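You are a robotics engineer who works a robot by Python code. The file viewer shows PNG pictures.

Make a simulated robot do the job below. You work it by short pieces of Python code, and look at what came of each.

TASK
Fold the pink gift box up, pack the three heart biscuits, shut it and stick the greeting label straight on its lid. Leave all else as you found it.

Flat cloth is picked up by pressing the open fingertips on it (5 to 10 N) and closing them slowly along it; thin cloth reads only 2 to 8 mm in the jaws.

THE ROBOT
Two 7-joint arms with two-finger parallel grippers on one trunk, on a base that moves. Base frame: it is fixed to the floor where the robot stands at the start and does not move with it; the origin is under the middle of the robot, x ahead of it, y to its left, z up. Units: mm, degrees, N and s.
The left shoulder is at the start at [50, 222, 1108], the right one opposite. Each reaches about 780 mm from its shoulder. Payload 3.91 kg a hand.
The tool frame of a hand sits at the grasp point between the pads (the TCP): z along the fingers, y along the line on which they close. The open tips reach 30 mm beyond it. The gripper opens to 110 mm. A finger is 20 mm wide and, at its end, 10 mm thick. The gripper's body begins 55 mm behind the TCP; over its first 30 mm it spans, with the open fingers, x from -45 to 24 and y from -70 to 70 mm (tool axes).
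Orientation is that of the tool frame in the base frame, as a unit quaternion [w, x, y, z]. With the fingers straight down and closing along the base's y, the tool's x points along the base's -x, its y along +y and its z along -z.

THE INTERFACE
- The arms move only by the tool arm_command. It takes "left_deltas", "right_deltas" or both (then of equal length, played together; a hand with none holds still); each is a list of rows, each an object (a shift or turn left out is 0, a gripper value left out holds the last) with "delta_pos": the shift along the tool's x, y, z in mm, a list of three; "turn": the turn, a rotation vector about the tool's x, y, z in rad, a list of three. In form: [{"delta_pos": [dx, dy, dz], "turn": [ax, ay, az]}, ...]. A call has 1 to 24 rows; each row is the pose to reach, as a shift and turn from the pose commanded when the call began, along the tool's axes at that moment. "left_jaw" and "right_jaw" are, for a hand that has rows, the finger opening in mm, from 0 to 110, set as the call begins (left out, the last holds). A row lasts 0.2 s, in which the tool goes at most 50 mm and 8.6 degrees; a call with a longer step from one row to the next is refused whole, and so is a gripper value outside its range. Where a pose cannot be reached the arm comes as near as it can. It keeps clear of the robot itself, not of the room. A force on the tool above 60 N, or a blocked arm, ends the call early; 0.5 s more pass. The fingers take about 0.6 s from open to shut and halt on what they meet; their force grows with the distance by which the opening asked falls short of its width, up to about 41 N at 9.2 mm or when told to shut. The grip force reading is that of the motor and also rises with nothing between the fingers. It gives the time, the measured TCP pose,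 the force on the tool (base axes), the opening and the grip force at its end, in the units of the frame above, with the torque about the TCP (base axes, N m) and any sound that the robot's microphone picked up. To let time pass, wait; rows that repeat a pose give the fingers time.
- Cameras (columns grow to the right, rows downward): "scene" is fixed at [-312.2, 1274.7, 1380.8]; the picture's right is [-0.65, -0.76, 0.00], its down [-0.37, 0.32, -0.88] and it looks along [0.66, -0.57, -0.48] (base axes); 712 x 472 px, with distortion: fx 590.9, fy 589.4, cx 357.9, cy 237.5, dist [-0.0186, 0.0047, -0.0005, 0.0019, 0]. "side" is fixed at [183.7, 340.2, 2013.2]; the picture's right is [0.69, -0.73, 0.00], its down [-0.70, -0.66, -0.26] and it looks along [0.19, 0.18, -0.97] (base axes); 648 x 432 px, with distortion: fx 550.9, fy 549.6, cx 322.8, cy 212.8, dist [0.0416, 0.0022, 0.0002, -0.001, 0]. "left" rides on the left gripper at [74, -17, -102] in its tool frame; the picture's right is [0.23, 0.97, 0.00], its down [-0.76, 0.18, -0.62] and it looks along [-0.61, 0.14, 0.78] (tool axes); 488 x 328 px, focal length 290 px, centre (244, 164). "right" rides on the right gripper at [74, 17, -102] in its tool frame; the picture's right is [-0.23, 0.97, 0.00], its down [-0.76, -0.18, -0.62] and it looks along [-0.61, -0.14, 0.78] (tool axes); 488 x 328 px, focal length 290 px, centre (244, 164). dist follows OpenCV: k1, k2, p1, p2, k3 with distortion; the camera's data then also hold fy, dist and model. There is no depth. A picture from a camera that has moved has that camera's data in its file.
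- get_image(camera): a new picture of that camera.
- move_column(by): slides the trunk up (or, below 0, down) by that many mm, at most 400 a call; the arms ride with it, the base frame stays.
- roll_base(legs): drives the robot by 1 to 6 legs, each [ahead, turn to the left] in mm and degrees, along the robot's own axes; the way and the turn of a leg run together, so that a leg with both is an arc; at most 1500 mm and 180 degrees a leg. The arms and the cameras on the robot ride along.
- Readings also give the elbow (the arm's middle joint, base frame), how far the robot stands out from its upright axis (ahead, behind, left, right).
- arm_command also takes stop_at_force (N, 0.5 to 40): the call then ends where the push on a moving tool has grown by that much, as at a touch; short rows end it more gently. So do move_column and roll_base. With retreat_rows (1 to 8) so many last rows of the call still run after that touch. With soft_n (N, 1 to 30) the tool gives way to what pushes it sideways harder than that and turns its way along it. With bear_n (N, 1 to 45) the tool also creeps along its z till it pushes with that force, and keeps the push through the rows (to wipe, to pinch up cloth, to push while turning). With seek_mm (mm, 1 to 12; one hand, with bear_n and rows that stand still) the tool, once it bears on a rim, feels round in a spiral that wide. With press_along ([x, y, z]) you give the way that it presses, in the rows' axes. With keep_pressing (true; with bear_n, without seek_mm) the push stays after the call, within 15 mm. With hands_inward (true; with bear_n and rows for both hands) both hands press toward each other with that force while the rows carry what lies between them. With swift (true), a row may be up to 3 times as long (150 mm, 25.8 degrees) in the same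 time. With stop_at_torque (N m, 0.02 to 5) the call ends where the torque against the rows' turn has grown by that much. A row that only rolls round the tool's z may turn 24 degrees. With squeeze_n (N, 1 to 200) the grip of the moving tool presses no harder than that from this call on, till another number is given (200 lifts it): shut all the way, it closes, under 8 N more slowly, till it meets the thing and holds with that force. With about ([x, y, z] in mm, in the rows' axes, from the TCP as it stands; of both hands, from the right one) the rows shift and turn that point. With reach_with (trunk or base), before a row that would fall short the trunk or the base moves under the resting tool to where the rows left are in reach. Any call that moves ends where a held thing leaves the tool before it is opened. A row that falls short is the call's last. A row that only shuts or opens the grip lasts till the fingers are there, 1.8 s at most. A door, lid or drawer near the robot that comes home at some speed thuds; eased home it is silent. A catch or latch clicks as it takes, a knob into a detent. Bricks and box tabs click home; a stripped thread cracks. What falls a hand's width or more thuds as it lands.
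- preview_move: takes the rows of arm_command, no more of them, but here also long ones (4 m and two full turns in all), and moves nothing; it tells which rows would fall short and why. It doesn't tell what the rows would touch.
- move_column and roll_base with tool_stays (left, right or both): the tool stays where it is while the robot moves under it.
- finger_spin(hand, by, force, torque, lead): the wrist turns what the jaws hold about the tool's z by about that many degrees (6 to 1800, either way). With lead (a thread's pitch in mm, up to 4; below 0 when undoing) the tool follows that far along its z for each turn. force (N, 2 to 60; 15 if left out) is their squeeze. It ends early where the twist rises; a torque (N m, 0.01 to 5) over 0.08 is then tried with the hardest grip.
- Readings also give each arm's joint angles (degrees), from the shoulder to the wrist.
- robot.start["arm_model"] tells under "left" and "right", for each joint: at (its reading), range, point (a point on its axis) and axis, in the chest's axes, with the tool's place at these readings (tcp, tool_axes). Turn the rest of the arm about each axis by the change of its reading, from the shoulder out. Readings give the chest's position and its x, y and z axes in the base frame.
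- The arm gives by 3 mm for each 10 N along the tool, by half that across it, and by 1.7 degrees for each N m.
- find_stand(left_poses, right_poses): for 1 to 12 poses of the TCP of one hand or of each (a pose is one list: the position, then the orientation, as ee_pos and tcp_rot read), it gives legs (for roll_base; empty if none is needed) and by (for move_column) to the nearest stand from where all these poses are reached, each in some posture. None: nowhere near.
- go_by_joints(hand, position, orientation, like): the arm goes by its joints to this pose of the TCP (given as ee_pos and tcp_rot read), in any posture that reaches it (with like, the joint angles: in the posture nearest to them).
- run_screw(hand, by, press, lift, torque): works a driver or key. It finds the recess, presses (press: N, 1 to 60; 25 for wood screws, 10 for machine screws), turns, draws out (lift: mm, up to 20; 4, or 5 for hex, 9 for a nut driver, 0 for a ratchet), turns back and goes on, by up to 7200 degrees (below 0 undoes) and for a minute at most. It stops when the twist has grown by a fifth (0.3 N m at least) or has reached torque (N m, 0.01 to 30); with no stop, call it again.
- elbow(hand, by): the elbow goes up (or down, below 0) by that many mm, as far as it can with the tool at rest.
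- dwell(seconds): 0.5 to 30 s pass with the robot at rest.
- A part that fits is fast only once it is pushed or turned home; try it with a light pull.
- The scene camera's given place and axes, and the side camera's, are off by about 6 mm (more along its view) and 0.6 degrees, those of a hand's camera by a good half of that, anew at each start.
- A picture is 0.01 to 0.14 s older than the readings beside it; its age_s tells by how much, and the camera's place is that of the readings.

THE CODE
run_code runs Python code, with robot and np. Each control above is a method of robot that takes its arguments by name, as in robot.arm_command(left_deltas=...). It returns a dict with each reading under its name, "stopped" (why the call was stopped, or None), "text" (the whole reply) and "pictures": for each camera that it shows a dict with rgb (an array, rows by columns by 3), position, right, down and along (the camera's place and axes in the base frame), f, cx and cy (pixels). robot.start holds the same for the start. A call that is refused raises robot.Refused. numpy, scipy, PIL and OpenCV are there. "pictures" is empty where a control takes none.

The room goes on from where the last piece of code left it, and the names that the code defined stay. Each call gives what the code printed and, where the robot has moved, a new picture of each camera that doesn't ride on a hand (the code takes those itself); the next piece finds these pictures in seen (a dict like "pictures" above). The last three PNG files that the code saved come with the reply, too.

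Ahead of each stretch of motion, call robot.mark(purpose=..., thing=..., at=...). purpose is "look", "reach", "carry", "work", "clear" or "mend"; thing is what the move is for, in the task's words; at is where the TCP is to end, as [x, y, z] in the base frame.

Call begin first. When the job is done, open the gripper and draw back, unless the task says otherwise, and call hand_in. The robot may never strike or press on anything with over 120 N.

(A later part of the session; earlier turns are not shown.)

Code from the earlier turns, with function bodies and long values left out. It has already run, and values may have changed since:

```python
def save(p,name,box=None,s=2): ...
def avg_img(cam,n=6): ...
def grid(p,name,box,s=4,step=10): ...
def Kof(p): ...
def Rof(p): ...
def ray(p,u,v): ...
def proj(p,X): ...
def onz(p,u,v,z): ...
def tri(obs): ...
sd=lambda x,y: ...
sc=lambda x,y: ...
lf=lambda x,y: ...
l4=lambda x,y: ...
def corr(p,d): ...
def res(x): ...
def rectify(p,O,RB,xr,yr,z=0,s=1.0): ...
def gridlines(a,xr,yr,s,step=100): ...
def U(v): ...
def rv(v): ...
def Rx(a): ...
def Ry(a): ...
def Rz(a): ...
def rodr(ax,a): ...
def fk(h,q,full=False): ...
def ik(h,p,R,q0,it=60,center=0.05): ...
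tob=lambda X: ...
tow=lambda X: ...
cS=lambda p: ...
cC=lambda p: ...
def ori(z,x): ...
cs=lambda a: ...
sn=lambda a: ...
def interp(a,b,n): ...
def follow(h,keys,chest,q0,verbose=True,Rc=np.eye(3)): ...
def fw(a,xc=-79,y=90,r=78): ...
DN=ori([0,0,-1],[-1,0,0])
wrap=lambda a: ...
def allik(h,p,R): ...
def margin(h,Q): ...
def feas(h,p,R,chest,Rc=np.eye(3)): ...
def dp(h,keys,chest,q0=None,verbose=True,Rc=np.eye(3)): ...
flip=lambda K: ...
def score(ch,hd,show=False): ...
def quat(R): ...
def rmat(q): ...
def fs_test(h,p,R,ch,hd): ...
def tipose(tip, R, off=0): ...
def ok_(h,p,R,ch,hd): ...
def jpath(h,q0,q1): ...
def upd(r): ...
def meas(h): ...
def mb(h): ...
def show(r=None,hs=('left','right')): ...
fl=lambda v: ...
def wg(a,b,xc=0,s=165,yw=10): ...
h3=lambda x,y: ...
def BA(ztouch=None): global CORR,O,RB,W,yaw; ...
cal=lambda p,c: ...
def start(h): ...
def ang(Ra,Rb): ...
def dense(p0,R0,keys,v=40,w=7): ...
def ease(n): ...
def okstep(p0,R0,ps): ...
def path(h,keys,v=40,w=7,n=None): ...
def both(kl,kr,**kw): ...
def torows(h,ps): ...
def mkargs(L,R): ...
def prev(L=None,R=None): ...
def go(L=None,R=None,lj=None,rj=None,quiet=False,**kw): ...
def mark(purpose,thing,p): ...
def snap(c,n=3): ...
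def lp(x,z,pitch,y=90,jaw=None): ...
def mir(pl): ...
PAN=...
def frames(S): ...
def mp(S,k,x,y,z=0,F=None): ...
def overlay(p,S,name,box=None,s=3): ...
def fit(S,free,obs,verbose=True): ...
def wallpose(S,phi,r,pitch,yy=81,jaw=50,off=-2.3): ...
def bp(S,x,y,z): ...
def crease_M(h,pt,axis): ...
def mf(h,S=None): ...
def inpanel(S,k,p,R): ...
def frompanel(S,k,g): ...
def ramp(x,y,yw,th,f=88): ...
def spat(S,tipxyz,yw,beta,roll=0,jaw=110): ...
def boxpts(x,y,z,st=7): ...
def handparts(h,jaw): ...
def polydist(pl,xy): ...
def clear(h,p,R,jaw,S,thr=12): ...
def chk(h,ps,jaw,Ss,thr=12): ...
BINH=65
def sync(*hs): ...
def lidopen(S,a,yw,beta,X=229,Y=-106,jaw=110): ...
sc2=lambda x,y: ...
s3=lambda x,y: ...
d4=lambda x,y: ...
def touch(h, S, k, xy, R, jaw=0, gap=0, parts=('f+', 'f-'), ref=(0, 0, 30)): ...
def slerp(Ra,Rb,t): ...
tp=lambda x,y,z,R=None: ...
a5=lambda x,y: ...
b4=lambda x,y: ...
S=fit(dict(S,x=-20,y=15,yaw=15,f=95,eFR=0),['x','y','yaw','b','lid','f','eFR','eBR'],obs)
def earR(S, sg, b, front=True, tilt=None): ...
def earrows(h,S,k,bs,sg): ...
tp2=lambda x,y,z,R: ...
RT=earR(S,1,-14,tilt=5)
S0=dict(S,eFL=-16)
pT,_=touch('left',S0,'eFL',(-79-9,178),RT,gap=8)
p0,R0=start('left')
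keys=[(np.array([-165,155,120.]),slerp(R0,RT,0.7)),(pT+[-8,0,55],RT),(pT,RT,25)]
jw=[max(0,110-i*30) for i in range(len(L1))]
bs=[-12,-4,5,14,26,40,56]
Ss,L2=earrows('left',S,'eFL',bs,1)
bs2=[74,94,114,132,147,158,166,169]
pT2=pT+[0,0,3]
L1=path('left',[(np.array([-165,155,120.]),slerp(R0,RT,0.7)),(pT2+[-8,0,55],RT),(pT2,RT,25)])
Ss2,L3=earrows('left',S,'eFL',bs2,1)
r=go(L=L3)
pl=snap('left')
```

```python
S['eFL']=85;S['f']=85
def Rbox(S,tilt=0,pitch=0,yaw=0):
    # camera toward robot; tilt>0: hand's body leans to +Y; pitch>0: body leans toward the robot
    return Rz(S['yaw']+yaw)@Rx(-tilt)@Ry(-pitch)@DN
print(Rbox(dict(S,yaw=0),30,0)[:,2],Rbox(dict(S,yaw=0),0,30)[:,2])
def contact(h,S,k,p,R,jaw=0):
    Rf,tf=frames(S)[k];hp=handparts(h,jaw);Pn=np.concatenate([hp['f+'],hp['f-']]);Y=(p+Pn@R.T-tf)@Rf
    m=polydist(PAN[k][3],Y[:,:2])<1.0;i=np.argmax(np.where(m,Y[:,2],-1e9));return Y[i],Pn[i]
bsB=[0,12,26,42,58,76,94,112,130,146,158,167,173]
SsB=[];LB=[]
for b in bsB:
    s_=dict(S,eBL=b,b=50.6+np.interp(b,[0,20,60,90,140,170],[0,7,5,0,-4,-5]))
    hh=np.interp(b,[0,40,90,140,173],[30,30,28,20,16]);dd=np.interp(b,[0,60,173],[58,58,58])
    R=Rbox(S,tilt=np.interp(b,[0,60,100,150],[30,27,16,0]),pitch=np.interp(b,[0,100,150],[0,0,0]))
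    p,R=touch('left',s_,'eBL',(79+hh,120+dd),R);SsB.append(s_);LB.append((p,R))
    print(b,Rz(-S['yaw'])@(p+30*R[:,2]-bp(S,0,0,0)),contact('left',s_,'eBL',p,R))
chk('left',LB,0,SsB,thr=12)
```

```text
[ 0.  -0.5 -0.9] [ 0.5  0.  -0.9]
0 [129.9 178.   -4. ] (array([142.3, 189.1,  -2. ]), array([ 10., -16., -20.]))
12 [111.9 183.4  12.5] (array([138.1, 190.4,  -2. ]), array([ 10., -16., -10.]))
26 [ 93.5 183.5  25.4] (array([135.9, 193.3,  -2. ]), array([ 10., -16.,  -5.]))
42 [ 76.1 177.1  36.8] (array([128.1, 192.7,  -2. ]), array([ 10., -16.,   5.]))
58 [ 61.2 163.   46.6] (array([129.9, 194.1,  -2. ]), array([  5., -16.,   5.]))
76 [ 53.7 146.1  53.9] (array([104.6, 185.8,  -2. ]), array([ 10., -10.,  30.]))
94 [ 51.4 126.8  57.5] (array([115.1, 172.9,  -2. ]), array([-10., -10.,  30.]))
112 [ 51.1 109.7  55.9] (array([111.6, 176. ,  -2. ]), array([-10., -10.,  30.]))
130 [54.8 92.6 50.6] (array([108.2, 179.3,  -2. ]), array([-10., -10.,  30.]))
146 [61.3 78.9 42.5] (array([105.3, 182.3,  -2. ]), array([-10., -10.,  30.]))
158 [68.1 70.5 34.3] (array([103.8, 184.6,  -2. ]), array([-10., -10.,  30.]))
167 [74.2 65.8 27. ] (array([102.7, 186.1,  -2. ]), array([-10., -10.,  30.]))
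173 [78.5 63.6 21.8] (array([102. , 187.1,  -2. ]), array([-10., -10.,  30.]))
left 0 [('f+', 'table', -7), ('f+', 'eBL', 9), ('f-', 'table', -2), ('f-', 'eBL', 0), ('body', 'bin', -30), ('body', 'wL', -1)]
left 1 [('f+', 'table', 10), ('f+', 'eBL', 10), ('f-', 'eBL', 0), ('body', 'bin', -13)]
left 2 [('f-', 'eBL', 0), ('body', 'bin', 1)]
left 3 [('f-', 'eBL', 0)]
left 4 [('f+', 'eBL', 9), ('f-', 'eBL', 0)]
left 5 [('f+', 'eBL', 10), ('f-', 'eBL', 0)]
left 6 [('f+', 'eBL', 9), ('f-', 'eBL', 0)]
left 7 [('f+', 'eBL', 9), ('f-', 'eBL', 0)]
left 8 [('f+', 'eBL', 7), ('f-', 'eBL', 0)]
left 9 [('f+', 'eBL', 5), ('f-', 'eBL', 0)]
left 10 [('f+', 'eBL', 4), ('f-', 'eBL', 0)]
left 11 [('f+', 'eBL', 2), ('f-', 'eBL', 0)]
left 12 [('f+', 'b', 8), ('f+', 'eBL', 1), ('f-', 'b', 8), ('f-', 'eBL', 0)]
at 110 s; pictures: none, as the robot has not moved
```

```python
print(BINH)
s_=dict(S,eBL=0,b=50.6)
for tilt in (20,28,36):
  for pitch in (-15,0):
    for hh,dd in ((50,66),(56,68),(44,70)):
      for yaw in (0,-20,20):
        R=Rbox(S,tilt,pitch,yaw);p,R=touch('left',s_,'eBL',(79+hh,120+dd),R)
        c=contact('left',s_,'eBL',p,R)
        o=[x for x in clear('left',p,R,0,s_,15) if x[1]!='eBL']
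        print(tilt,pitch,hh,dd,yaw,Rz(-S['yaw'])@(p+30*R[:,2]-bp(S,0,0,0)),c[0][:2],c[1],o)
```

```text
65
20 -15 50 66 0 [125.3 186.   25.6] [142.8 183.4] [ 10.  -10.   12.1] [('body', 'bin', 3), ('body', 'wL', -1)]
20 -15 50 66 -20 [125.7 186.   25.4] [142.5 185.3] [ 10.  -10.   12.1] [('body', 'wL', -1)]
20 -15 50 66 20 [124.9 186.   26. ] [137.4 193.6] [10.   3.3 12.1] [('body', 'bin', 3), ('body', 'wL', 0)]
20 -15 56 68 0 [128.1 188.   31.1] [145.8 184.2] [ 10.  -10.   15.7] [('body', 'bin', 8), ('body', 'wL', 0)]
20 -15 56 68 -20 [127.8 188.   31.4] [141.9 185.7] [ 10.  -10.   19.3] [('body', 'wL', -1)]
20 -15 56 68 20 [126.2 188.   32.7] [136.2 195.7] [10.   6.7 19.3] [('body', 'bin', 10), ('body', 'wL', 1)]
20 -15 44 70 0 [124.6 190.   18.5] [144.6 184.1] [ 10. -16.   5.] [('f+', 'table', 15), ('body', 'bin', -4), ('body', 'wL', -1)]
20 -15 44 70 -20 [125.7 190.   17.6] [143.5 185.6] [ 10. -16.   5.] [('f+', 'table', 14), ('body', 'bin', 5), ('body', 'wL', -1)]
20 -15 44 70 20 [123.6 190.   19.3] [140.1 194.6] [10.  -3.3  5. ] [('body', 'bin', -3), ('body', 'wL', 0)]
20 0 50 66 0 [131.7 186.   20.4] [145.  179.5] [ 10. -16.   5.] [('body', 'bin', 11), ('body', 'wL', 9)]
20 0 50 66 -20 [132.7 186.   19.6] [144.  183.3] [ 10. -16.   5.] [('body', 'bin', 11), ('body', 'wL', 3)]
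20 0 50 66 20 [130.5 186.   21.4] [137.5 194.1] [10.  4.  5.] [('body', 'bin', 12), ('body', 'wL', 13)]
20 0 56 68 0 [131.2 188.   28.6] [144.3 184.7] [ 10.  -10.   12.1] []
20 0 56 68 -20 [130.1 188.   29.5] [141.1 187.2] [ 10.  -10.   15.7] [('body', 'wL', 11)]
20 0 56 68 20 [130.5 188.   29.2] [139.1 193.3] [10.   3.3 12.1] []
20 0 44 70 0 [130.2 190.   13.9] [142.7 185.2] [ 10. -16.   0.] [('f+', 'table', 12), ('body', 'bin', 5), ('body', 'wL', 7)]
20 0 44 70 -20 [130.8 190.   13.4] [142.  188.9] [ 10. -16.   0.] [('f+', 'table', 12), ('body', 'bin', 4), ('body', 'wL', 3)]
20 0 44 70 20 [129.1 190.   14.8] [138.5 192.7] [10. -4.  0.] [('f+', 'table', 13), ('body', 'bin', 6), ('body', 'wL', 9)]
28 -15 50 66 0 [125.4 186.   25.6] [143.  186.5] [ 10.  -10.   12.1] [('body', 'bin', -10), ('body', 'wL', -1)]
28 -15 50 66 -20 [125.1 186.   25.8] [143.3 188.2] [ 10.  -10.   12.1] [('body', 'bin', -4), ('body', 'wL', -1)]
28 -15 50 66 20 [126.1 186.   25. ] [140.1 194.9] [10.   0.   8.6] [('body', 'bin', -11), ('body', 'wL', 2)]
28 -15 56 68 0 [127.3 188.   31.8] [143.1 185.2] [ 10.  -10.   19.3] [('body', 'bin', -4), ('body', 'wL', 2)]
28 -15 56 68 -20 [127.6 188.   31.5] [142.7 187.8] [ 10.  -10.   19.3] [('body', 'bin', 1), ('body', 'wL', -1)]
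28 -15 56 68 20 [127.3 188.   31.8] [141.  193.2] [10.   0.  15.7] [('body', 'bin', -4), ('body', 'wL', 7)]
28 -15 44 70 0 [122.5 190.   20.2] [139.9 192.1] [ 10.  -10.    8.6] [('body', 'bin', -15), ('body', 'wL', -1)]
28 -15 44 70 -20 [122.  190.   20.6] [140.5 193.4] [ 10.  -10.    8.6] [('body', 'bin', -10), ('body', 'wL', -1)]
28 -15 44 70 20 [122.8 190.   19.9] [139.6 190.6] [ 10.  -10.    8.6] [('f+', 'table', 15), ('body', 'bin', -16), ('body', 'wL', 3)]
28 0 50 66 0 [132.  186.   20.2] [145.5 183.6] [ 10. -16.   5.] [('body', 'bin', -3), ('body', 'wL', 13)]
28 0 50 66 -20 [128.5 186.   23.1] [141.6 190.6] [ 10.  -10.    8.6] [('body', 'bin', 0), ('body', 'wL', 9)]
28 0 50 66 20 [131.1 186.   20.9] [146.4 180.3] [ 10. -16.   5.] [('body', 'bin', -2)]
28 0 56 68 0 [129.8 188.   29.8] [142.  185.9] [ 10.  -10.   15.7] [('body', 'bin', 7)]
28 0 56 68 -20 [129.9 188.   29.7] [141.9 189.4] [ 10.  -10.   15.7] [('body', 'bin', 7), ('body', 'wL', 14)]
28 0 56 68 20 [130.9 188.   28.9] [144.9 184.2] [ 10.  -10.   12.1] [('body', 'bin', 6)]
28 0 44 70 0 [128.2 190.   15.5] [139.5 187.6] [ 10. -16.   5.] [('f+', 'table', 13), ('body', 'bin', -7), ('body', 'wL', 13)]
28 0 44 70 -20 [128.3 190.   15.4] [139.4 191.2] [ 10. -16.   5.] [('f+', 'table', 13), ('body', 'bin', -7), ('body', 'wL', 7)]
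28 0 44 70 20 [130.  190.   14.1] [143.3 186.5] [ 10. -16.   0.] [('f+', 'table', 11), ('body', 'bin', -9)]
36 -15 50 66 0 [125.3 186.   25.7] [142.7 189.6] [ 10.  -10.   12.1] [('body', 'bin', -23), ('body', 'wL', 3)]
36 -15 50 66 -20 [123.9 186.   26.8] [140.6 189.5] [ 10.  -10.   15.7] [('body', 'bin', -19), ('body', 'wL', -1)]
36 -15 50 66 20 [125.8 186.   25.2] [142.2 187.6] [ 10.  -10.   12.1] [('body', 'bin', -24), ('body', 'wL', 14)]
36 -15 56 68 0 [127.4 188.   31.7] [143.3 187.5] [ 10.  -10.   19.3] [('body', 'bin', -17), ('body', 'wL', 6)]
36 -15 56 68 -20 [126.9 188.   32.2] [140.3 188.3] [ 10.  -10.   22.9] [('body', 'bin', -16), ('body', 'wL', -1)]
36 -15 56 68 20 [127.1 188.   31.9] [139.6 195. ] [10.   0.  15.7] [('body', 'bin', -17)]
36 -15 44 70 0 [122.3 190.   20.4] [139.5 195.6] [ 10.  -10.    8.6] [('f+', 'table', 14), ('body', 'bin', -29), ('body', 'wL', 4)]
36 -15 44 70 -20 [120.6 190.   21.8] [137.7 195.1] [ 10.  -10.   12.1] [('body', 'bin', -26), ('body', 'wL', -1)]
36 -15 44 70 20 [123.3 190.   19.6] [138.4 193.9] [ 10.  -10.    8.6] [('f+', 'table', 14), ('body', 'bin', -30)]
36 0 50 66 0 [128.9 186.   22.7] [140.6 190.5] [ 10.  -10.    8.6] [('body', 'bin', -15)]
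36 0 50 66 -20 [126.6 186.   24.6] [139.3 191.7] [ 10.  -10.   12.1] [('body', 'bin', -13), ('body', 'wL', 14)]
36 0 50 66 20 [132.  186.   20.2] [145.6 184.2] [ 10. -16.   5.] [('body', 'bin', -17)]
36 0 56 68 0 [129.8 188.   29.7] [142.1 188.3] [ 10.  -10.   15.7] [('body', 'bin', -8)]
36 0 56 68 -20 [128.4 188.   30.9] [139.9 189.7] [ 10.  -10.   19.3] [('body', 'bin', -7)]
36 0 56 68 20 [131.4 188.   28.4] [144.2 186.8] [ 10.  -10.   12.1] [('body', 'bin', -9)]
36 0 44 70 0 [128.2 190.   15.5] [139.5 191.8] [ 10. -16.   5.] [('f+', 'table', 12), ('body', 'bin', -22)]
36 0 44 70 -20 [122.8 190.   20. ] [133.3 195.7] [ 10.  -10.   12.1] [('body', 'bin', -17)]
36 0 44 70 20 [130.8 190.   13.4] [142. 191.] [ 10. -16.   0.] [('f+', 'table', 10), ('body', 'bin', -24)]
at 110 s; pictures: none, as the robot has not moved
```

```python
bsB=[0,12,26,42,58,76,94,112,130,146,158,167,173]
SsB=[];LB=[]
for b in bsB:
    s_=dict(S,eBL=b,b=50.6+np.interp(b,[0,20,60,90,140,170],[0,9,7,1,-4,-5]))
    hh=np.interp(b,[0,26,58,94,140,173],[55,48,36,26,16,11]);dd=np.interp(b,[0,40,90,173],[67,62,58,56])
    R=Rbox(S,tilt=np.interp(b,[0,26,60,100,150],[20,24,25,16,0]),pitch=np.interp(b,[0,40,150],[5,0,0]),yaw=np.interp(b,[0,60],[10,0]))
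    p,R=touch('left',s_,'eBL',(79+hh,120+dd),R);SsB.append(s_);LB.append((p,R))
    print(b,Rz(-S['yaw'])@(p+30*R[:,2]-bp(S,0,0,0)),contact('left',s_,'eBL',p,R))
chk('left',LB,0,SsB,thr=12)
R1=LB[0][1];Rv=Rbox(S)
pA=LB[0][0]+Rz(S['yaw'])@[9,0,0]
keys=[tp2(-42,72,30,Rv),tp2(-12,100,62,Rv),tp2(30,150,90,Rbox(S,8)),tp2(110,200,88,Rbox(S,16,5,8)),(pA-38*R1[:,2],R1),(pA,R1,25)]
L1=path('left',keys)
Sx=[dict(S,eFL=max(85,150-25*i)) for i in range(len(L1))]
chk('left',L1,0,Sx,thr=12);print(okstep(*L1[-1],LB));prev(L=L1);prev(L=LB)
```

```text
0 [134.9 187.   24.3] (array([148.8, 178.2,  -2. ]), array([ 10., -16.,   5.]))
12 [115.4 188.9  36.9] (array([143.7, 187. ,  -2. ]), array([ 10. , -10. ,   8.6]))
26 [ 95.4 186.3  45.1] (array([141.7, 191.5,  -2. ]), array([ 10. , -10. ,   8.6]))
42 [ 76.4 177.3  49.8] (array([135.9, 195.2,  -2. ]), array([ 10. , -10. ,   8.6]))
58 [ 61.5 164.8  52.6] (array([137.2, 195.3,  -2. ]), array([  5., -16.,   5.]))
76 [ 52.9 146.4  55.8] (array([107.1, 186.8,  -2. ]), array([ 10., -10.,  30.]))
94 [ 49.7 126.9  55.9] (array([113.6, 172.7,  -2. ]), array([-10., -10.,  30.]))
112 [ 49.4 110.   53.5] (array([109.2, 175.4,  -2. ]), array([-10., -10.,  30.]))
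130 [52.9 93.2 47.5] (array([104.7, 178.3,  -2. ]), array([-10., -10.,  30.]))
146 [59.  80.  38.9] (array([101.1, 181. ,  -2. ]), array([-10., -10.,  30.]))
158 [65.4 72.  30.6] (array([ 99.2, 182.9,  -2. ]), array([-10., -10.,  30.]))
167 [71.1 67.6 23.3] (array([ 97.9, 184.3,  -2. ]), array([-10., -10.,  30.]))
173 [75.2 65.6 18.1] (array([ 97. , 185.1,  -2. ]), array([-10., -10.,  30.]))
left 0 [('f+', 'eBL', 3), ('f-', 'eBL', 0)]
left 1 [('f+', 'eBL', 3), ('f-', 'eBL', 0)]
left 2 [('f+', 'eBL', 6), ('f-', 'eBL', 0)]
left 3 [('f+', 'eBL', 8), ('f-', 'eBL', 0)]
left 4 [('f+', 'eBL', 9), ('f-', 'eBL', 0)]
left 5 [('f+', 'eBL', 10), ('f-', 'eBL', 0)]
left 6 [('f+', 'eBL', 9), ('f-', 'eBL', 0)]
left 7 [('f+', 'eBL', 9), ('f-', 'eBL', 0)]
left 8 [('f+', 'eBL', 7), ('f-', 'eBL', 0)]
left 9 [('f+', 'eBL', 5), ('f-', 'eBL', 0)]
left 10 [('f+', 'eBL', 4), ('f-', 'eBL', 0)]
left 11 [('f+', 'eBL', 2), ('f-', 'eBL', 0)]
left 12 [('f+', 'b', 8), ('f+', 'eBL', 1), ('f-', 'b', 8), ('f-', 'eBL', 0)]
left 0 [('f+', 'eFL', 0), ('f-', 'eFL', -1)]
left 1 [('f+', 'eFL', 7), ('f-', 'eFL', -1)]
left 2 [('f-', 'eFL', 9)]
left 7 [('f-', 'eBL', 12)]
left 9 [('f+', 'eBL', 11), ('f-', 'eBL', 9)]
True
PREVIEW 10 0 every row is in reach
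PREVIEW 13 0 every row is in reach
at 110 s; pictures: scene, side
```

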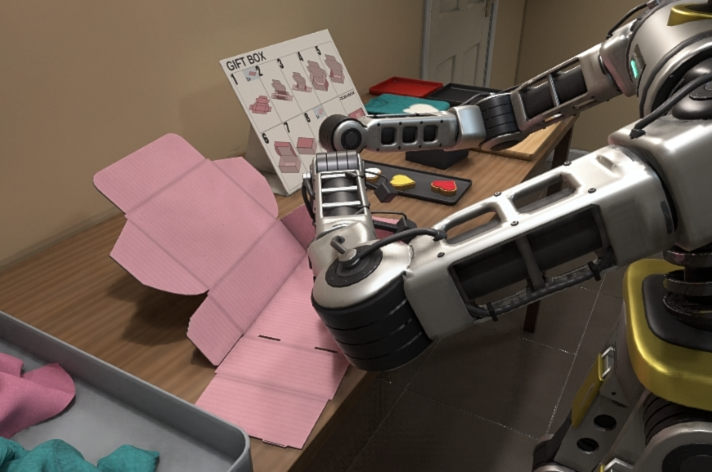

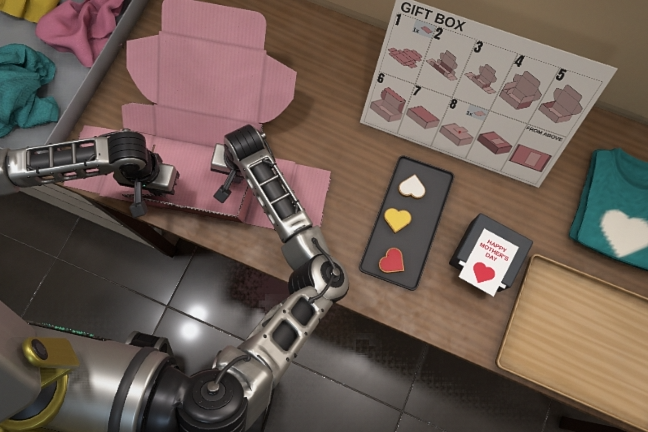

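```python
L1=path('left',keys,v=32)
mark('reach','back-left ear of the gift box',pA)
r=go(L=L1)
pl=snap('left');overlay(pl,S,'a.png',s=2);ps=snap('side');overlay(ps,S,'b.png',box=(60,0,350,240),s=4);pc=snap('scene');overlay(pc,S,'c.png',box=(80,120,440,460),s=3)
```

```text
> left joints allow a turn about the tool's z of: [200.0, -140.0]
t=113.2 left: tcp [ 78.8 257.7  51.1] z [0.21, -0.28, -0.94] x [-0.91, -0.42, -0.08] F [ 0.4 -0.3  0.4] T [0.0, -0.02, 0.01] jaw 0.0 28.7 q [64, 27, -64, 50, 79, -71, 29]
t=113.2 right: tcp [ 20.3 -51.   29.8] z [-0.04, 0.21, -0.98] x [-0.97, -0.22, -0.0] F [-3.3 -5.6 22.7] T [-0.19, 0.1, -0.02] jaw 0.0 31.0 q [50, 21, -58, 78, 60, -87, 42]
at 113 s; pictures: scene, side, a.png, b.png, c.png
```

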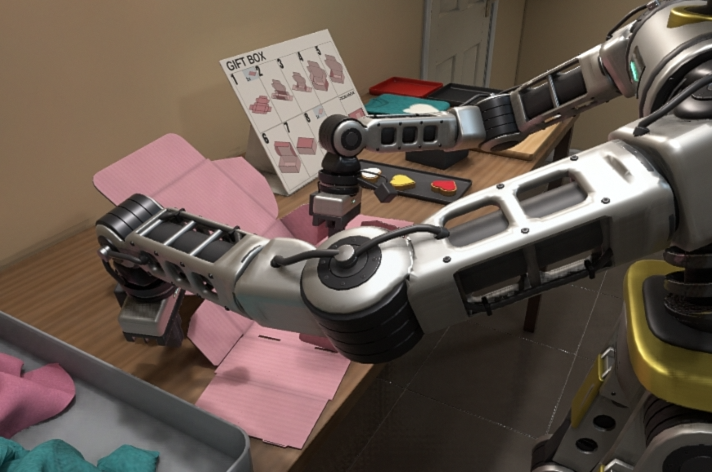

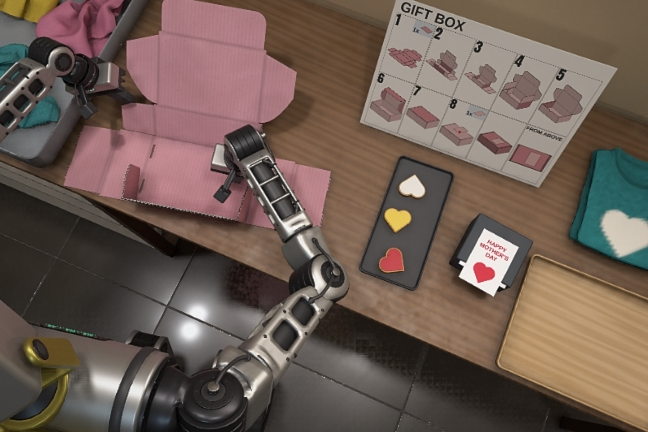

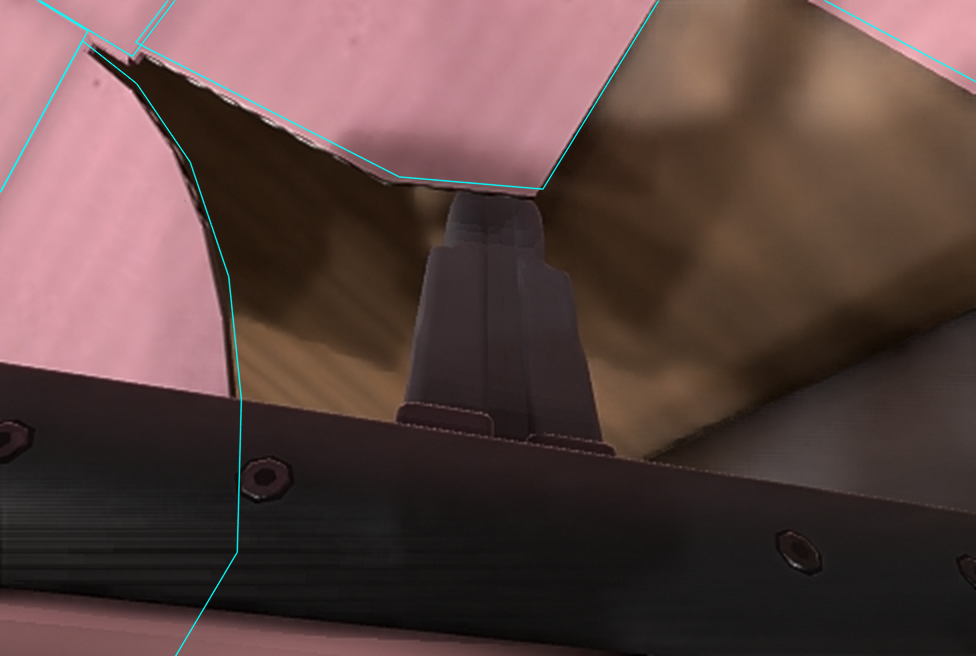

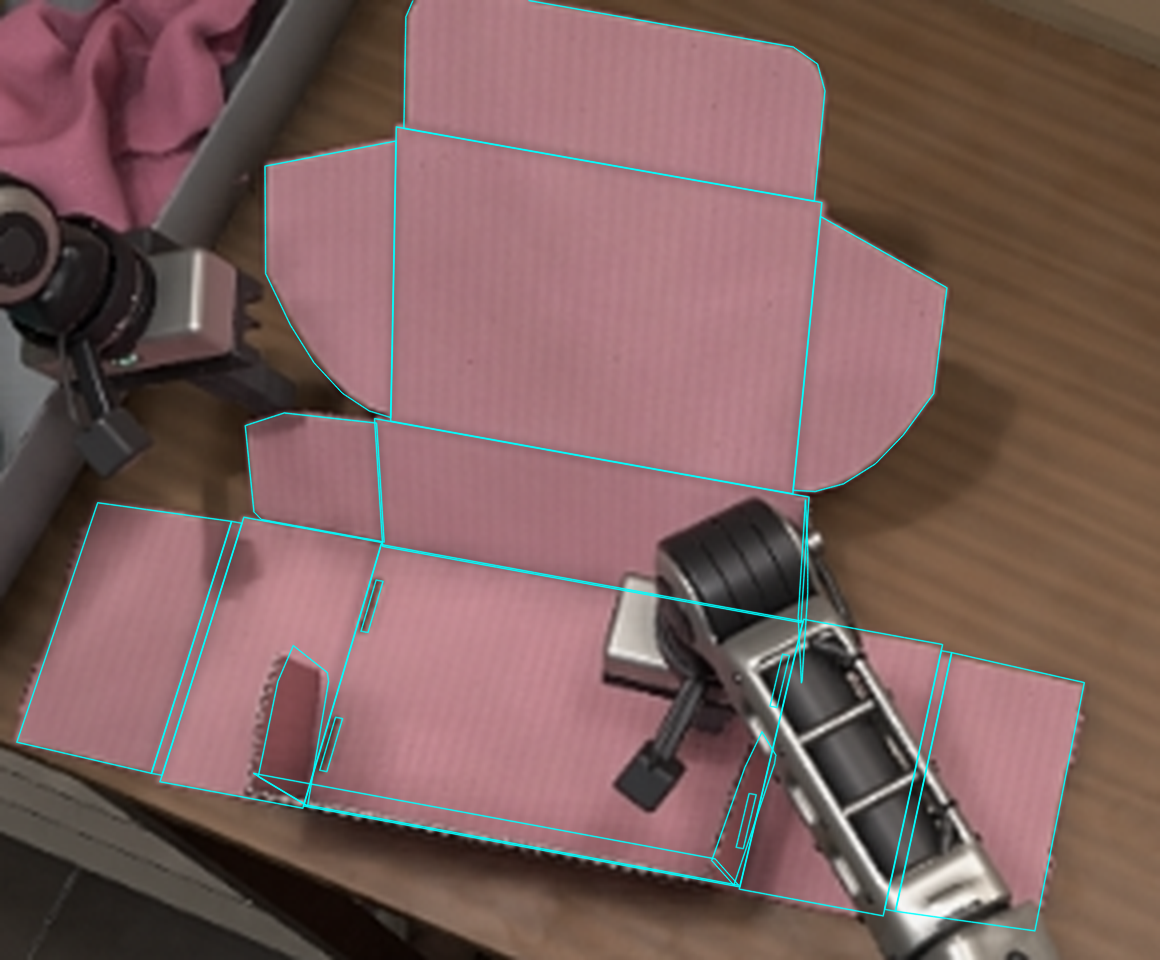

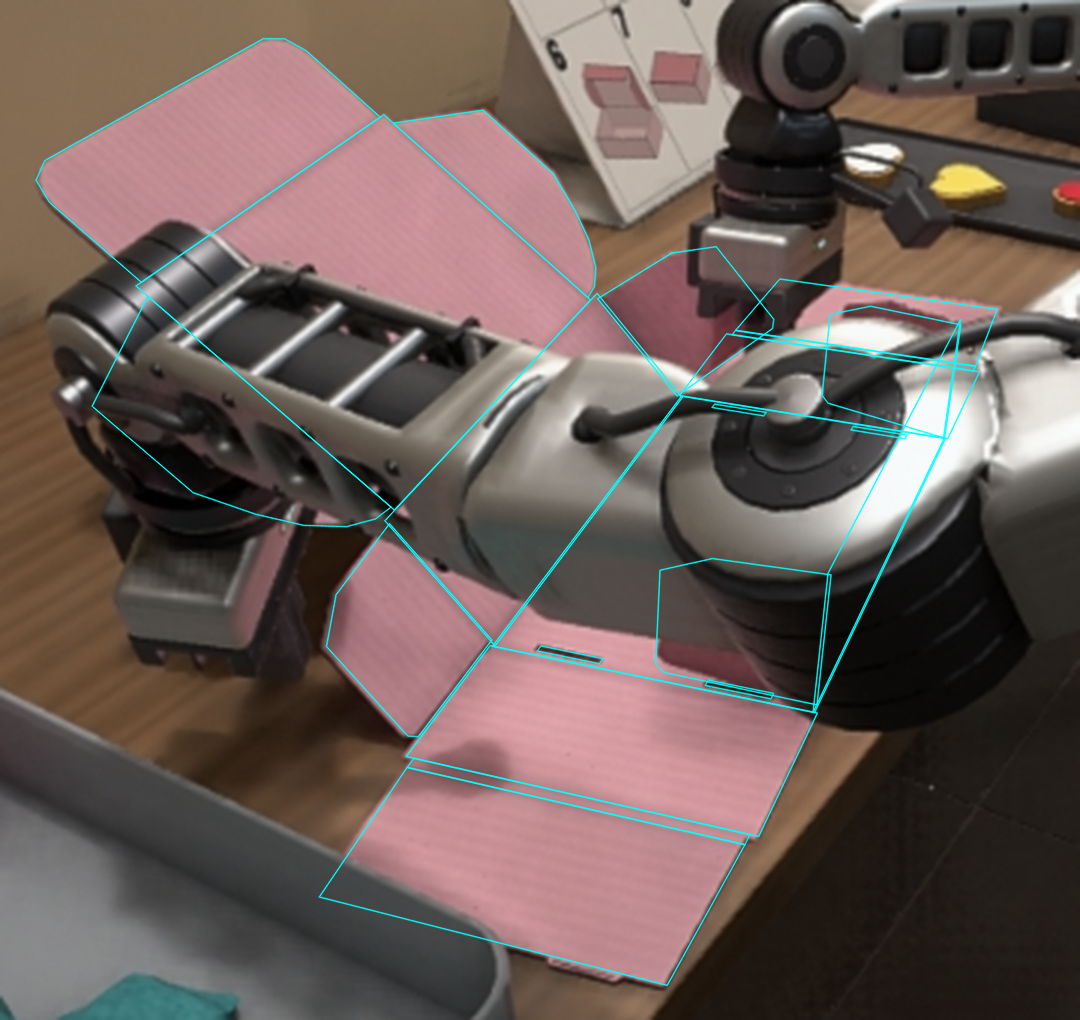

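```python
S['f']=76
mark('work','back-left ear of the gift box',LB[-1][0])
r=go(L=LB[:7])
pl=snap('left');overlay(pl,SsB[6],'a.png',s=2)
```

```text
> left joints allow a turn about the tool's z of: [210.0, -130.0]
t=115.1 left: tcp [  4.3 177.4  83.8] z [0.07, -0.28, -0.96] x [-0.97, -0.23, -0.0] F [0.7 1.3 0. ] T [0.02, -0.02, 0.03] jaw 0.0 29.0 q [64, 33, -68, 78, 80, -80, 42]
t=115.1 right: tcp [ 20.3 -50.9  29.8] z [-0.04, 0.2, -0.98] x [-0.97, -0.22, -0.0] F [-2.8 -4.6 22.9] T [-0.17, 0.11, -0.06] jaw 0.0 31.9 q [50, 21, -58, 78, 60, -87, 42]
at 115 s; pictures: scene, side, a.png
```

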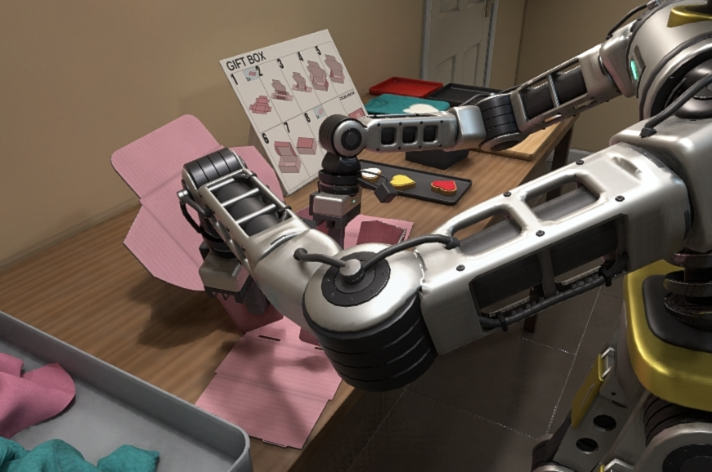

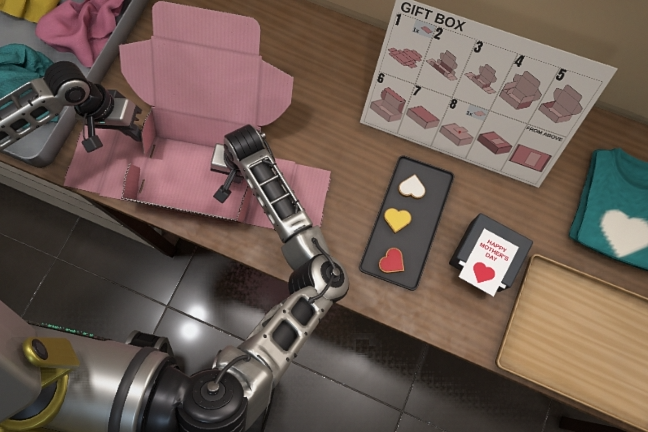

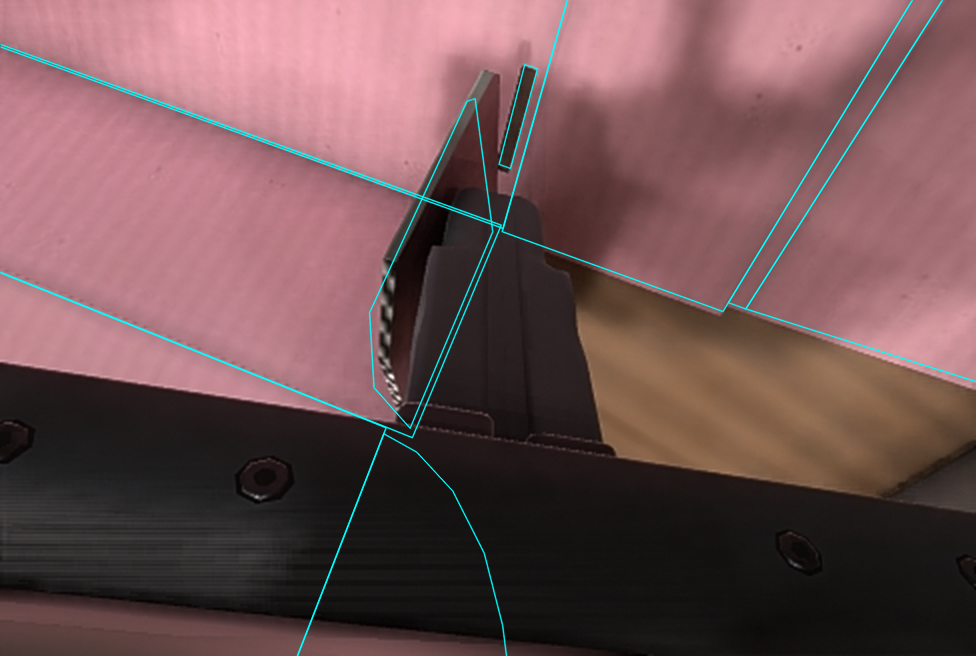

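```python
r=go(L=LB[7:])
pl=snap('left');overlay(pl,SsB[-1],'a.png',s=2)
ps=snap('side');overlay(ps,SsB[-1],'b.png',box=(60,0,350,240),s=4);pc=snap('scene');overlay(pc,SsB[-1],'c.png',box=(80,100,440,460),s=3)
```

```text
> left joints allow a turn about the tool's z of: [220.0, -130.0]
t=116.8 left: tcp [ 44.9 113.9  47.5] z [-0.0, 0.0, -1.0] x [-0.97, -0.22, 0.0] F [0.1 0.4 1.8] T [-0.03, 0.0, 0.03] jaw 0.0 28.3 q [69, 11, -78, 56, 68, -85, 46]
t=116.8 right: tcp [ 20.3 -50.9  29.8] z [-0.04, 0.21, -0.98] x [-0.97, -0.22, -0.0] F [-3.  -6.4 21.2] T [-0.17, 0.16, -0.03] jaw 0.0 31.6 q [50, 21, -58, 78, 60, -87, 42]
at 117 s; pictures: scene, side, a.png, b.png, c.png
```

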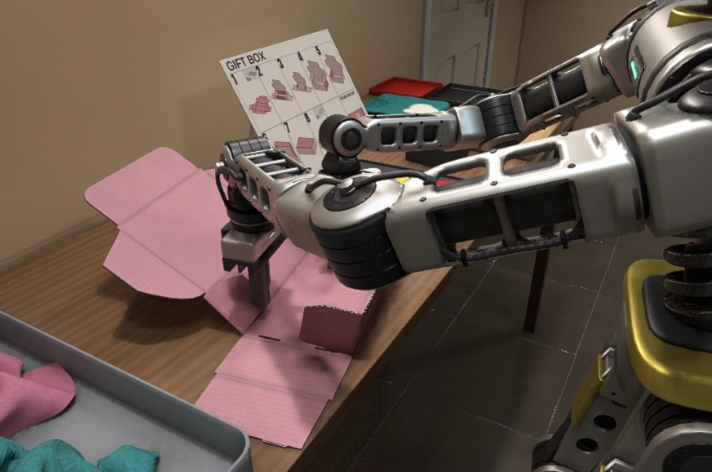

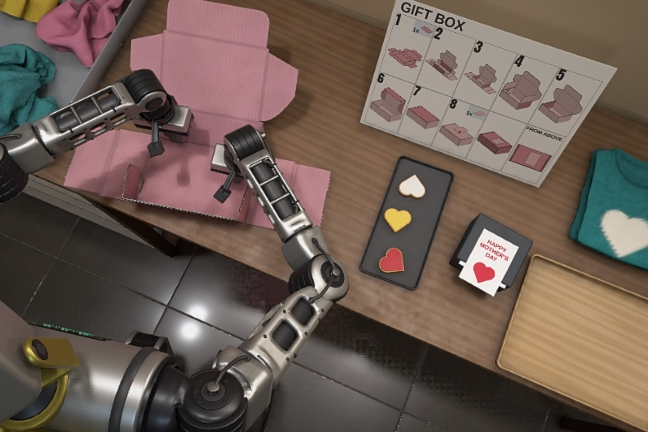

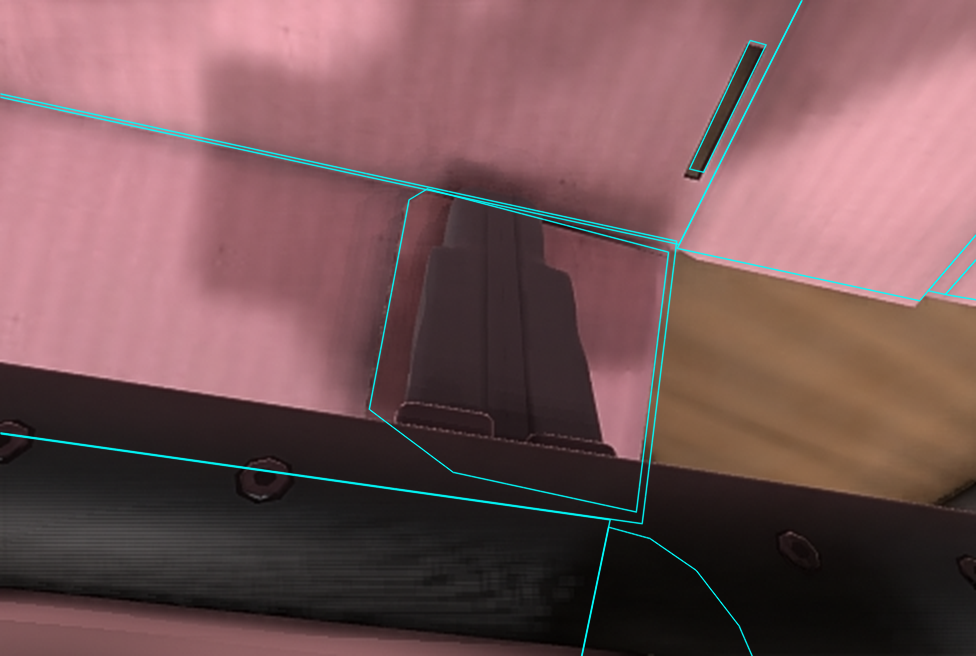

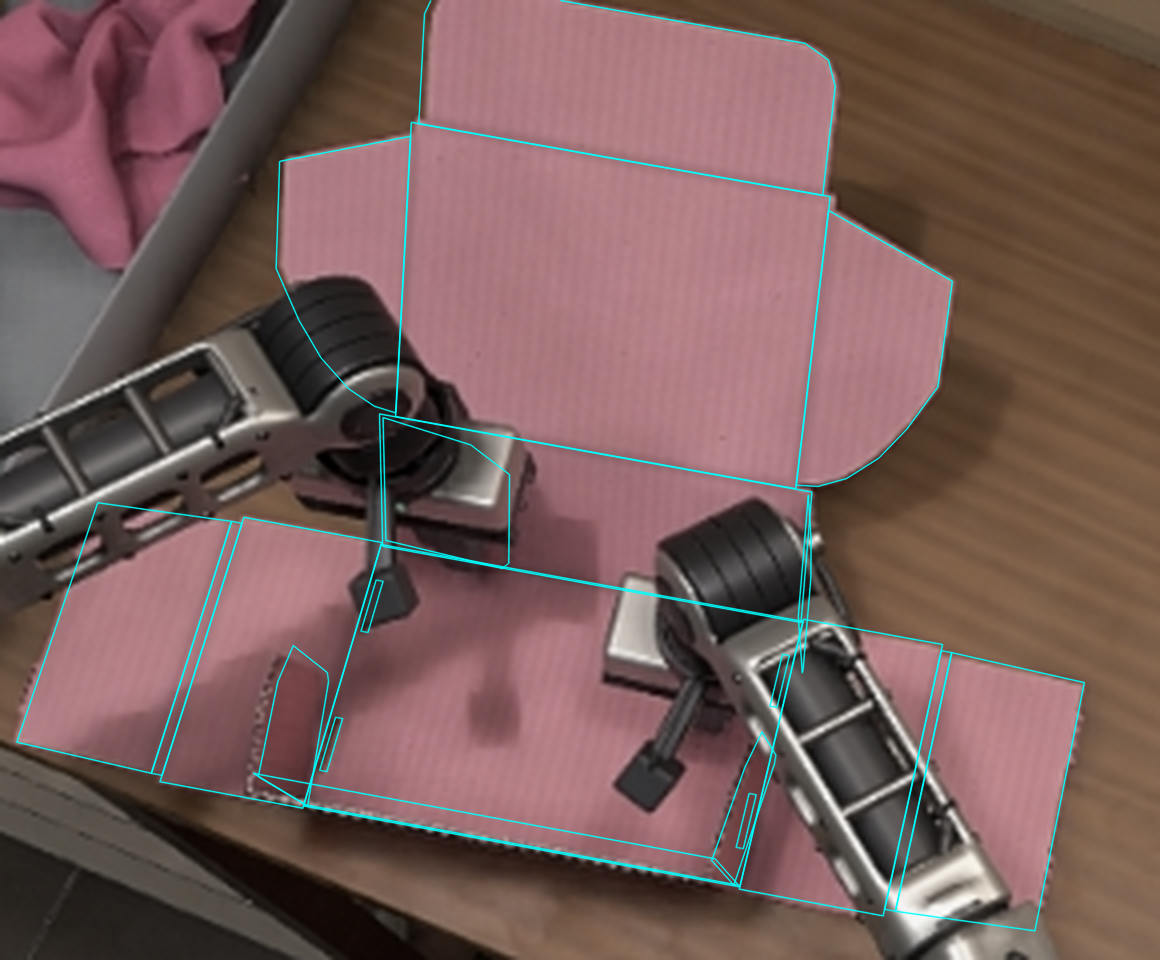

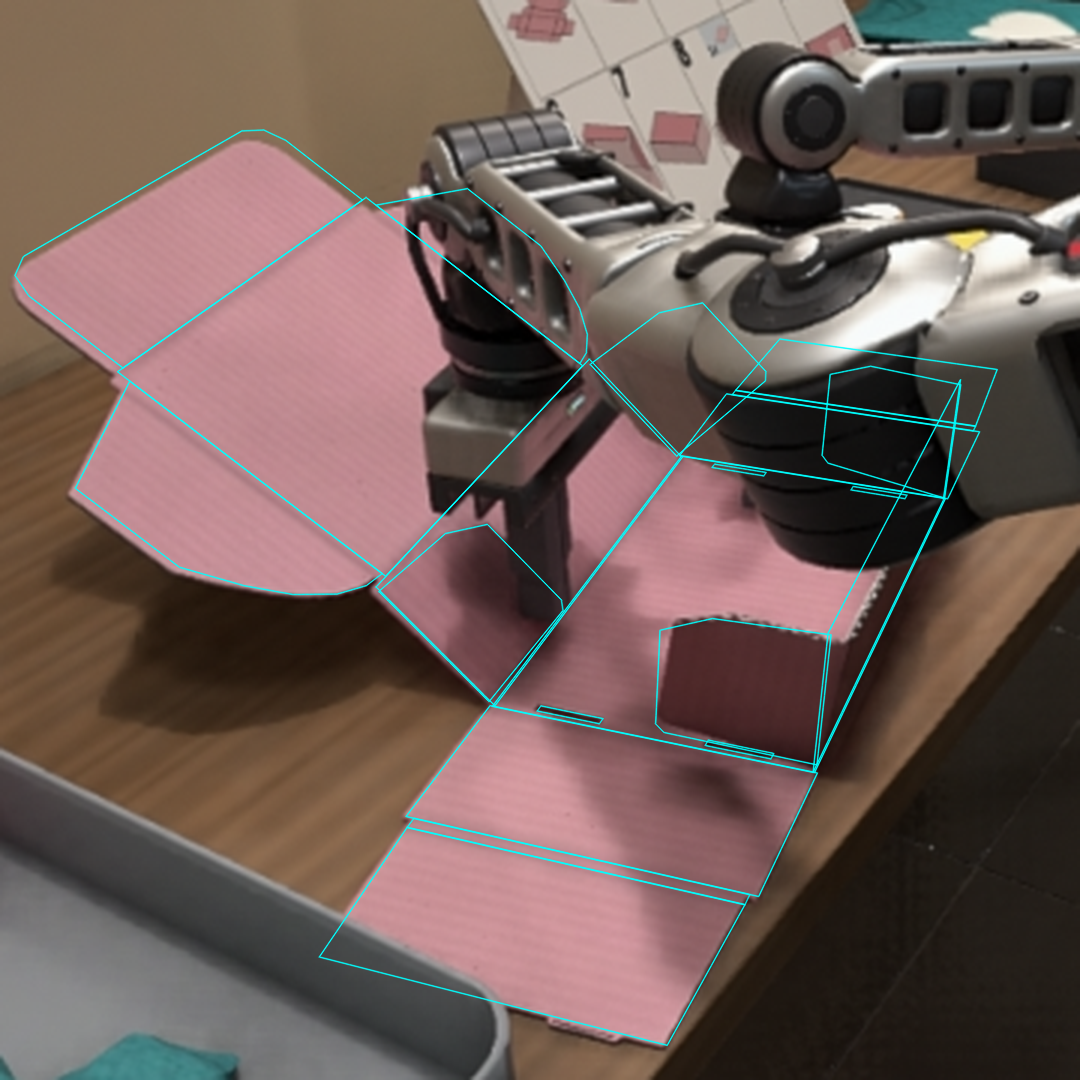

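```python
S.update(eBL=86,f=77,b=50.6)
TH=86.
def pinch_local(S,xt=42,pitch=10,zt=0.0,th=TH):
    Su=dict(S,b=th,eBL=90);R=Rbox(S,0,pitch)
    tip=bp(S,xt,120,zt+10*sn(abs(pitch)))
    return inpanel(Su,'b',tip-30*R[:,2],R)
gL=pinch_local(S)
pG,RG=frompanel(S,'b',gL)
print('grasp tip',Rz(-S['yaw'])@(pG+30*RG[:,2]-bp(S,0,0,0)),RG[:,2])
pre=pG-92*RG[:,2]+Rz(S['yaw'])@[0,2,0]
keys=[tp2(62,76,40,Rbox(S,0,-4)),tp2(58,96,76,Rbox(S,0,-12)),tp2(74,112,108,Rbox(S,0,-20)),(pre,RG)]
L1=path('left',keys,v=32)
chk('left',L1,[0]*len(L1),[dict(S,eBL=max(86,165-22*i)) for i in range(len(L1))],thr=10);prev(L=L1)
L2=interp((pre,RG),(pG,RG),6);chk('left',L2,30,S,thr=12)
ths=np.linspace(50.6,TH,7)[1:]
L3=[frompanel(dict(S,b=t),'b',gL) for t in ths]
chk('left',L3,2,[dict(S,b=t,eBL=90,lid=-11*cs(t-8)/cs(40)) for t in ths],thr=14)
prev(L=L1+L2+L3)
```

```text
grasp tip [ 50.4 120.   22.7] [-0.4 -0.1 -0.9]
left 0 [('f+', 'eBL', 7), ('f-', 'eBL', 5)]
left 1 [('f-', 'eBL', 3)]
left 2 [('f+', 'eBL', 8), ('f-', 'eBL', -1)]
left 3 [('f+', 'eBL', 9), ('f-', 'eBL', 10)]
PREVIEW 6 0 left hand would fall short: row 5, 6 (row 5: the arm is stretched; short by 8.0 mm and 2.0 degrees; no clear posture reaches the last pose from here; it does with the base 100.0 mm ahead and 0.0 to the left; it does with the tool turned by [16.0, -25.0, 0.0] degrees about the base axes; with reach_with the robot looks for a place from which the rows are in reach)
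left 1 [('f+', 'eBL', 11)]
left 2 [('f+', 'eBL', 11)]
left 3 [('f+', 'eBL', 10)]
left 4 [('f+', 'eBL', 10)]
left 5 [('f+', 'eBL', 10), ('body', 'eBL', 11)]
left 0 [('f+', 'eBL', 0), ('f-', 'eBL', 0), ('body', 'eBL', 11)]
left 1 [('f+', 'eBL', 0), ('f-', 'eBL', 0), ('body', 'eBL', 11)]
left 2 [('f+', 'table', 14), ('f+', 'base', 12), ('f+', 'eBL', 0), ('f+', 'oL', 12), ('f-', 'table', 14), ('f-', 'base', 12), ('f-', 'eBL', 0), ('f-', 'oL', 12), ('body', 'eBL', 11)]
left 3 [('f+', 'table', 11), ('f+', 'base', 9), ('f+', 'eBL', 0), ('f+', 'oL', 9), ('f-', 'table', 11), ('f-', 'base', 9), ('f-', 'eBL', 0), ('f-', 'oL', 9), ('body', 'eBL', 11)]
left 4 [('f+', 'table', 7), ('f+', 'base', 5), ('f+', 'eBL', 0), ('f+', 'oL', 5), ('f-', 'table', 7), ('f-', 'base', 5), ('f-', 'eBL', 0), ('f-', 'oL', 6), ('body', 'eBL', 11)]
left 5 [('f+', 'table', 2), ('f+', 'base', 0), ('f+', 'eBL', 0), ('f+', 'oL', 0), ('f-', 'table', 2), ('f-', 'base', 0), ('f-', 'eBL', 0), ('f-', 'oL', 2), ('body', 'eBL', 11)]
PREVIEW 18 0 left hand would fall short: row 5, 6, 7, 8, 9, 10, 11, 12 (row 5: the arm is stretched; short by 8.0 mm and 2.0 degrees; another posture of the arm reaches the last pose; with reach_with the robot looks for a place from which the rows are in reach)
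at 117 s; pictures: scene, side
```

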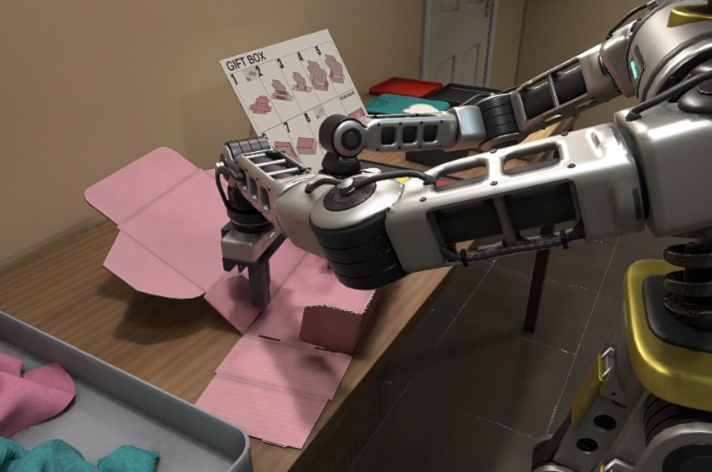

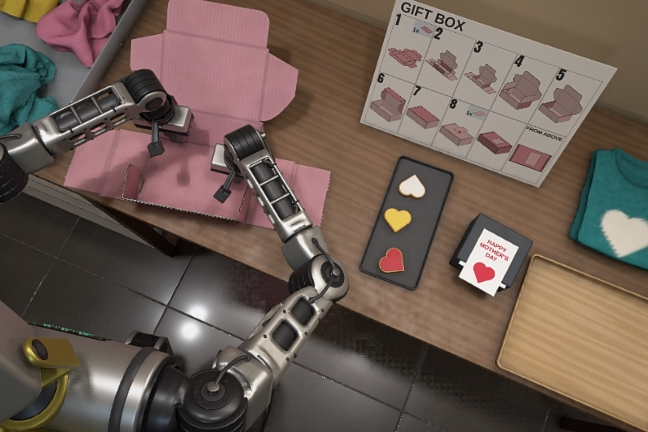

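```python
for pit,xt in ((14,44),(17,46),(20,48),(23,50)):
    g=pinch_local(S,xt,pit);pG,RG=frompanel(S,'b',g)
    print('pitch',pit,'tip',Rz(-S['yaw'])@(pG+30*RG[:,2]-bp(S,0,0,0)))
    prev(L=[(pG,RG)])
    Su=dict(S,b=TH,eBL=90,lid=-3);p,R=frompanel(Su,'b',g)
    print([x for x in clear('left',p,R,2,Su,20) if x[0] not in('f+','f-')])
    print([x for x in clear('left',pG,RG,2,S,20) if x[0] not in('f+','f-')])
```

```text
pitch 14 tip [ 52.5 120.   22.1]
PREVIEW 1 0 every row is in reach
[('body', 'lid', 18), ('body', 'eFL', 19), ('body', 'eBL', 11), ('body', 'wL', 18), ('cam', 'eFL', 14)]
[('body', 'eBL', 12)]
pitch 17 tip [ 54.4 120.   21.3]
PREVIEW 1 0 every row is in reach
[('body', 'eFL', 17), ('body', 'eBL', 12), ('cam', 'f', 17), ('cam', 'eFL', 8)]
[('body', 'eBL', 12)]
pitch 20 tip [ 56.3 120.   20.6]
PREVIEW 1 0 every row is in reach
[('body', 'eFL', 15), ('body', 'eBL', 12), ('cam', 'f', 12), ('cam', 'eFL', 2)]
[('body', 'eBL', 12)]
pitch 23 tip [ 58.2 120.   19.8]
PREVIEW 1 0 every row is in reach
[('body', 'eFL', 12), ('body', 'eBL', 12), ('cam', 'f', 8), ('cam', 'eFL', 0)]
[('body', 'eBL', 13)]
at 117 s; pictures: scene, side
```

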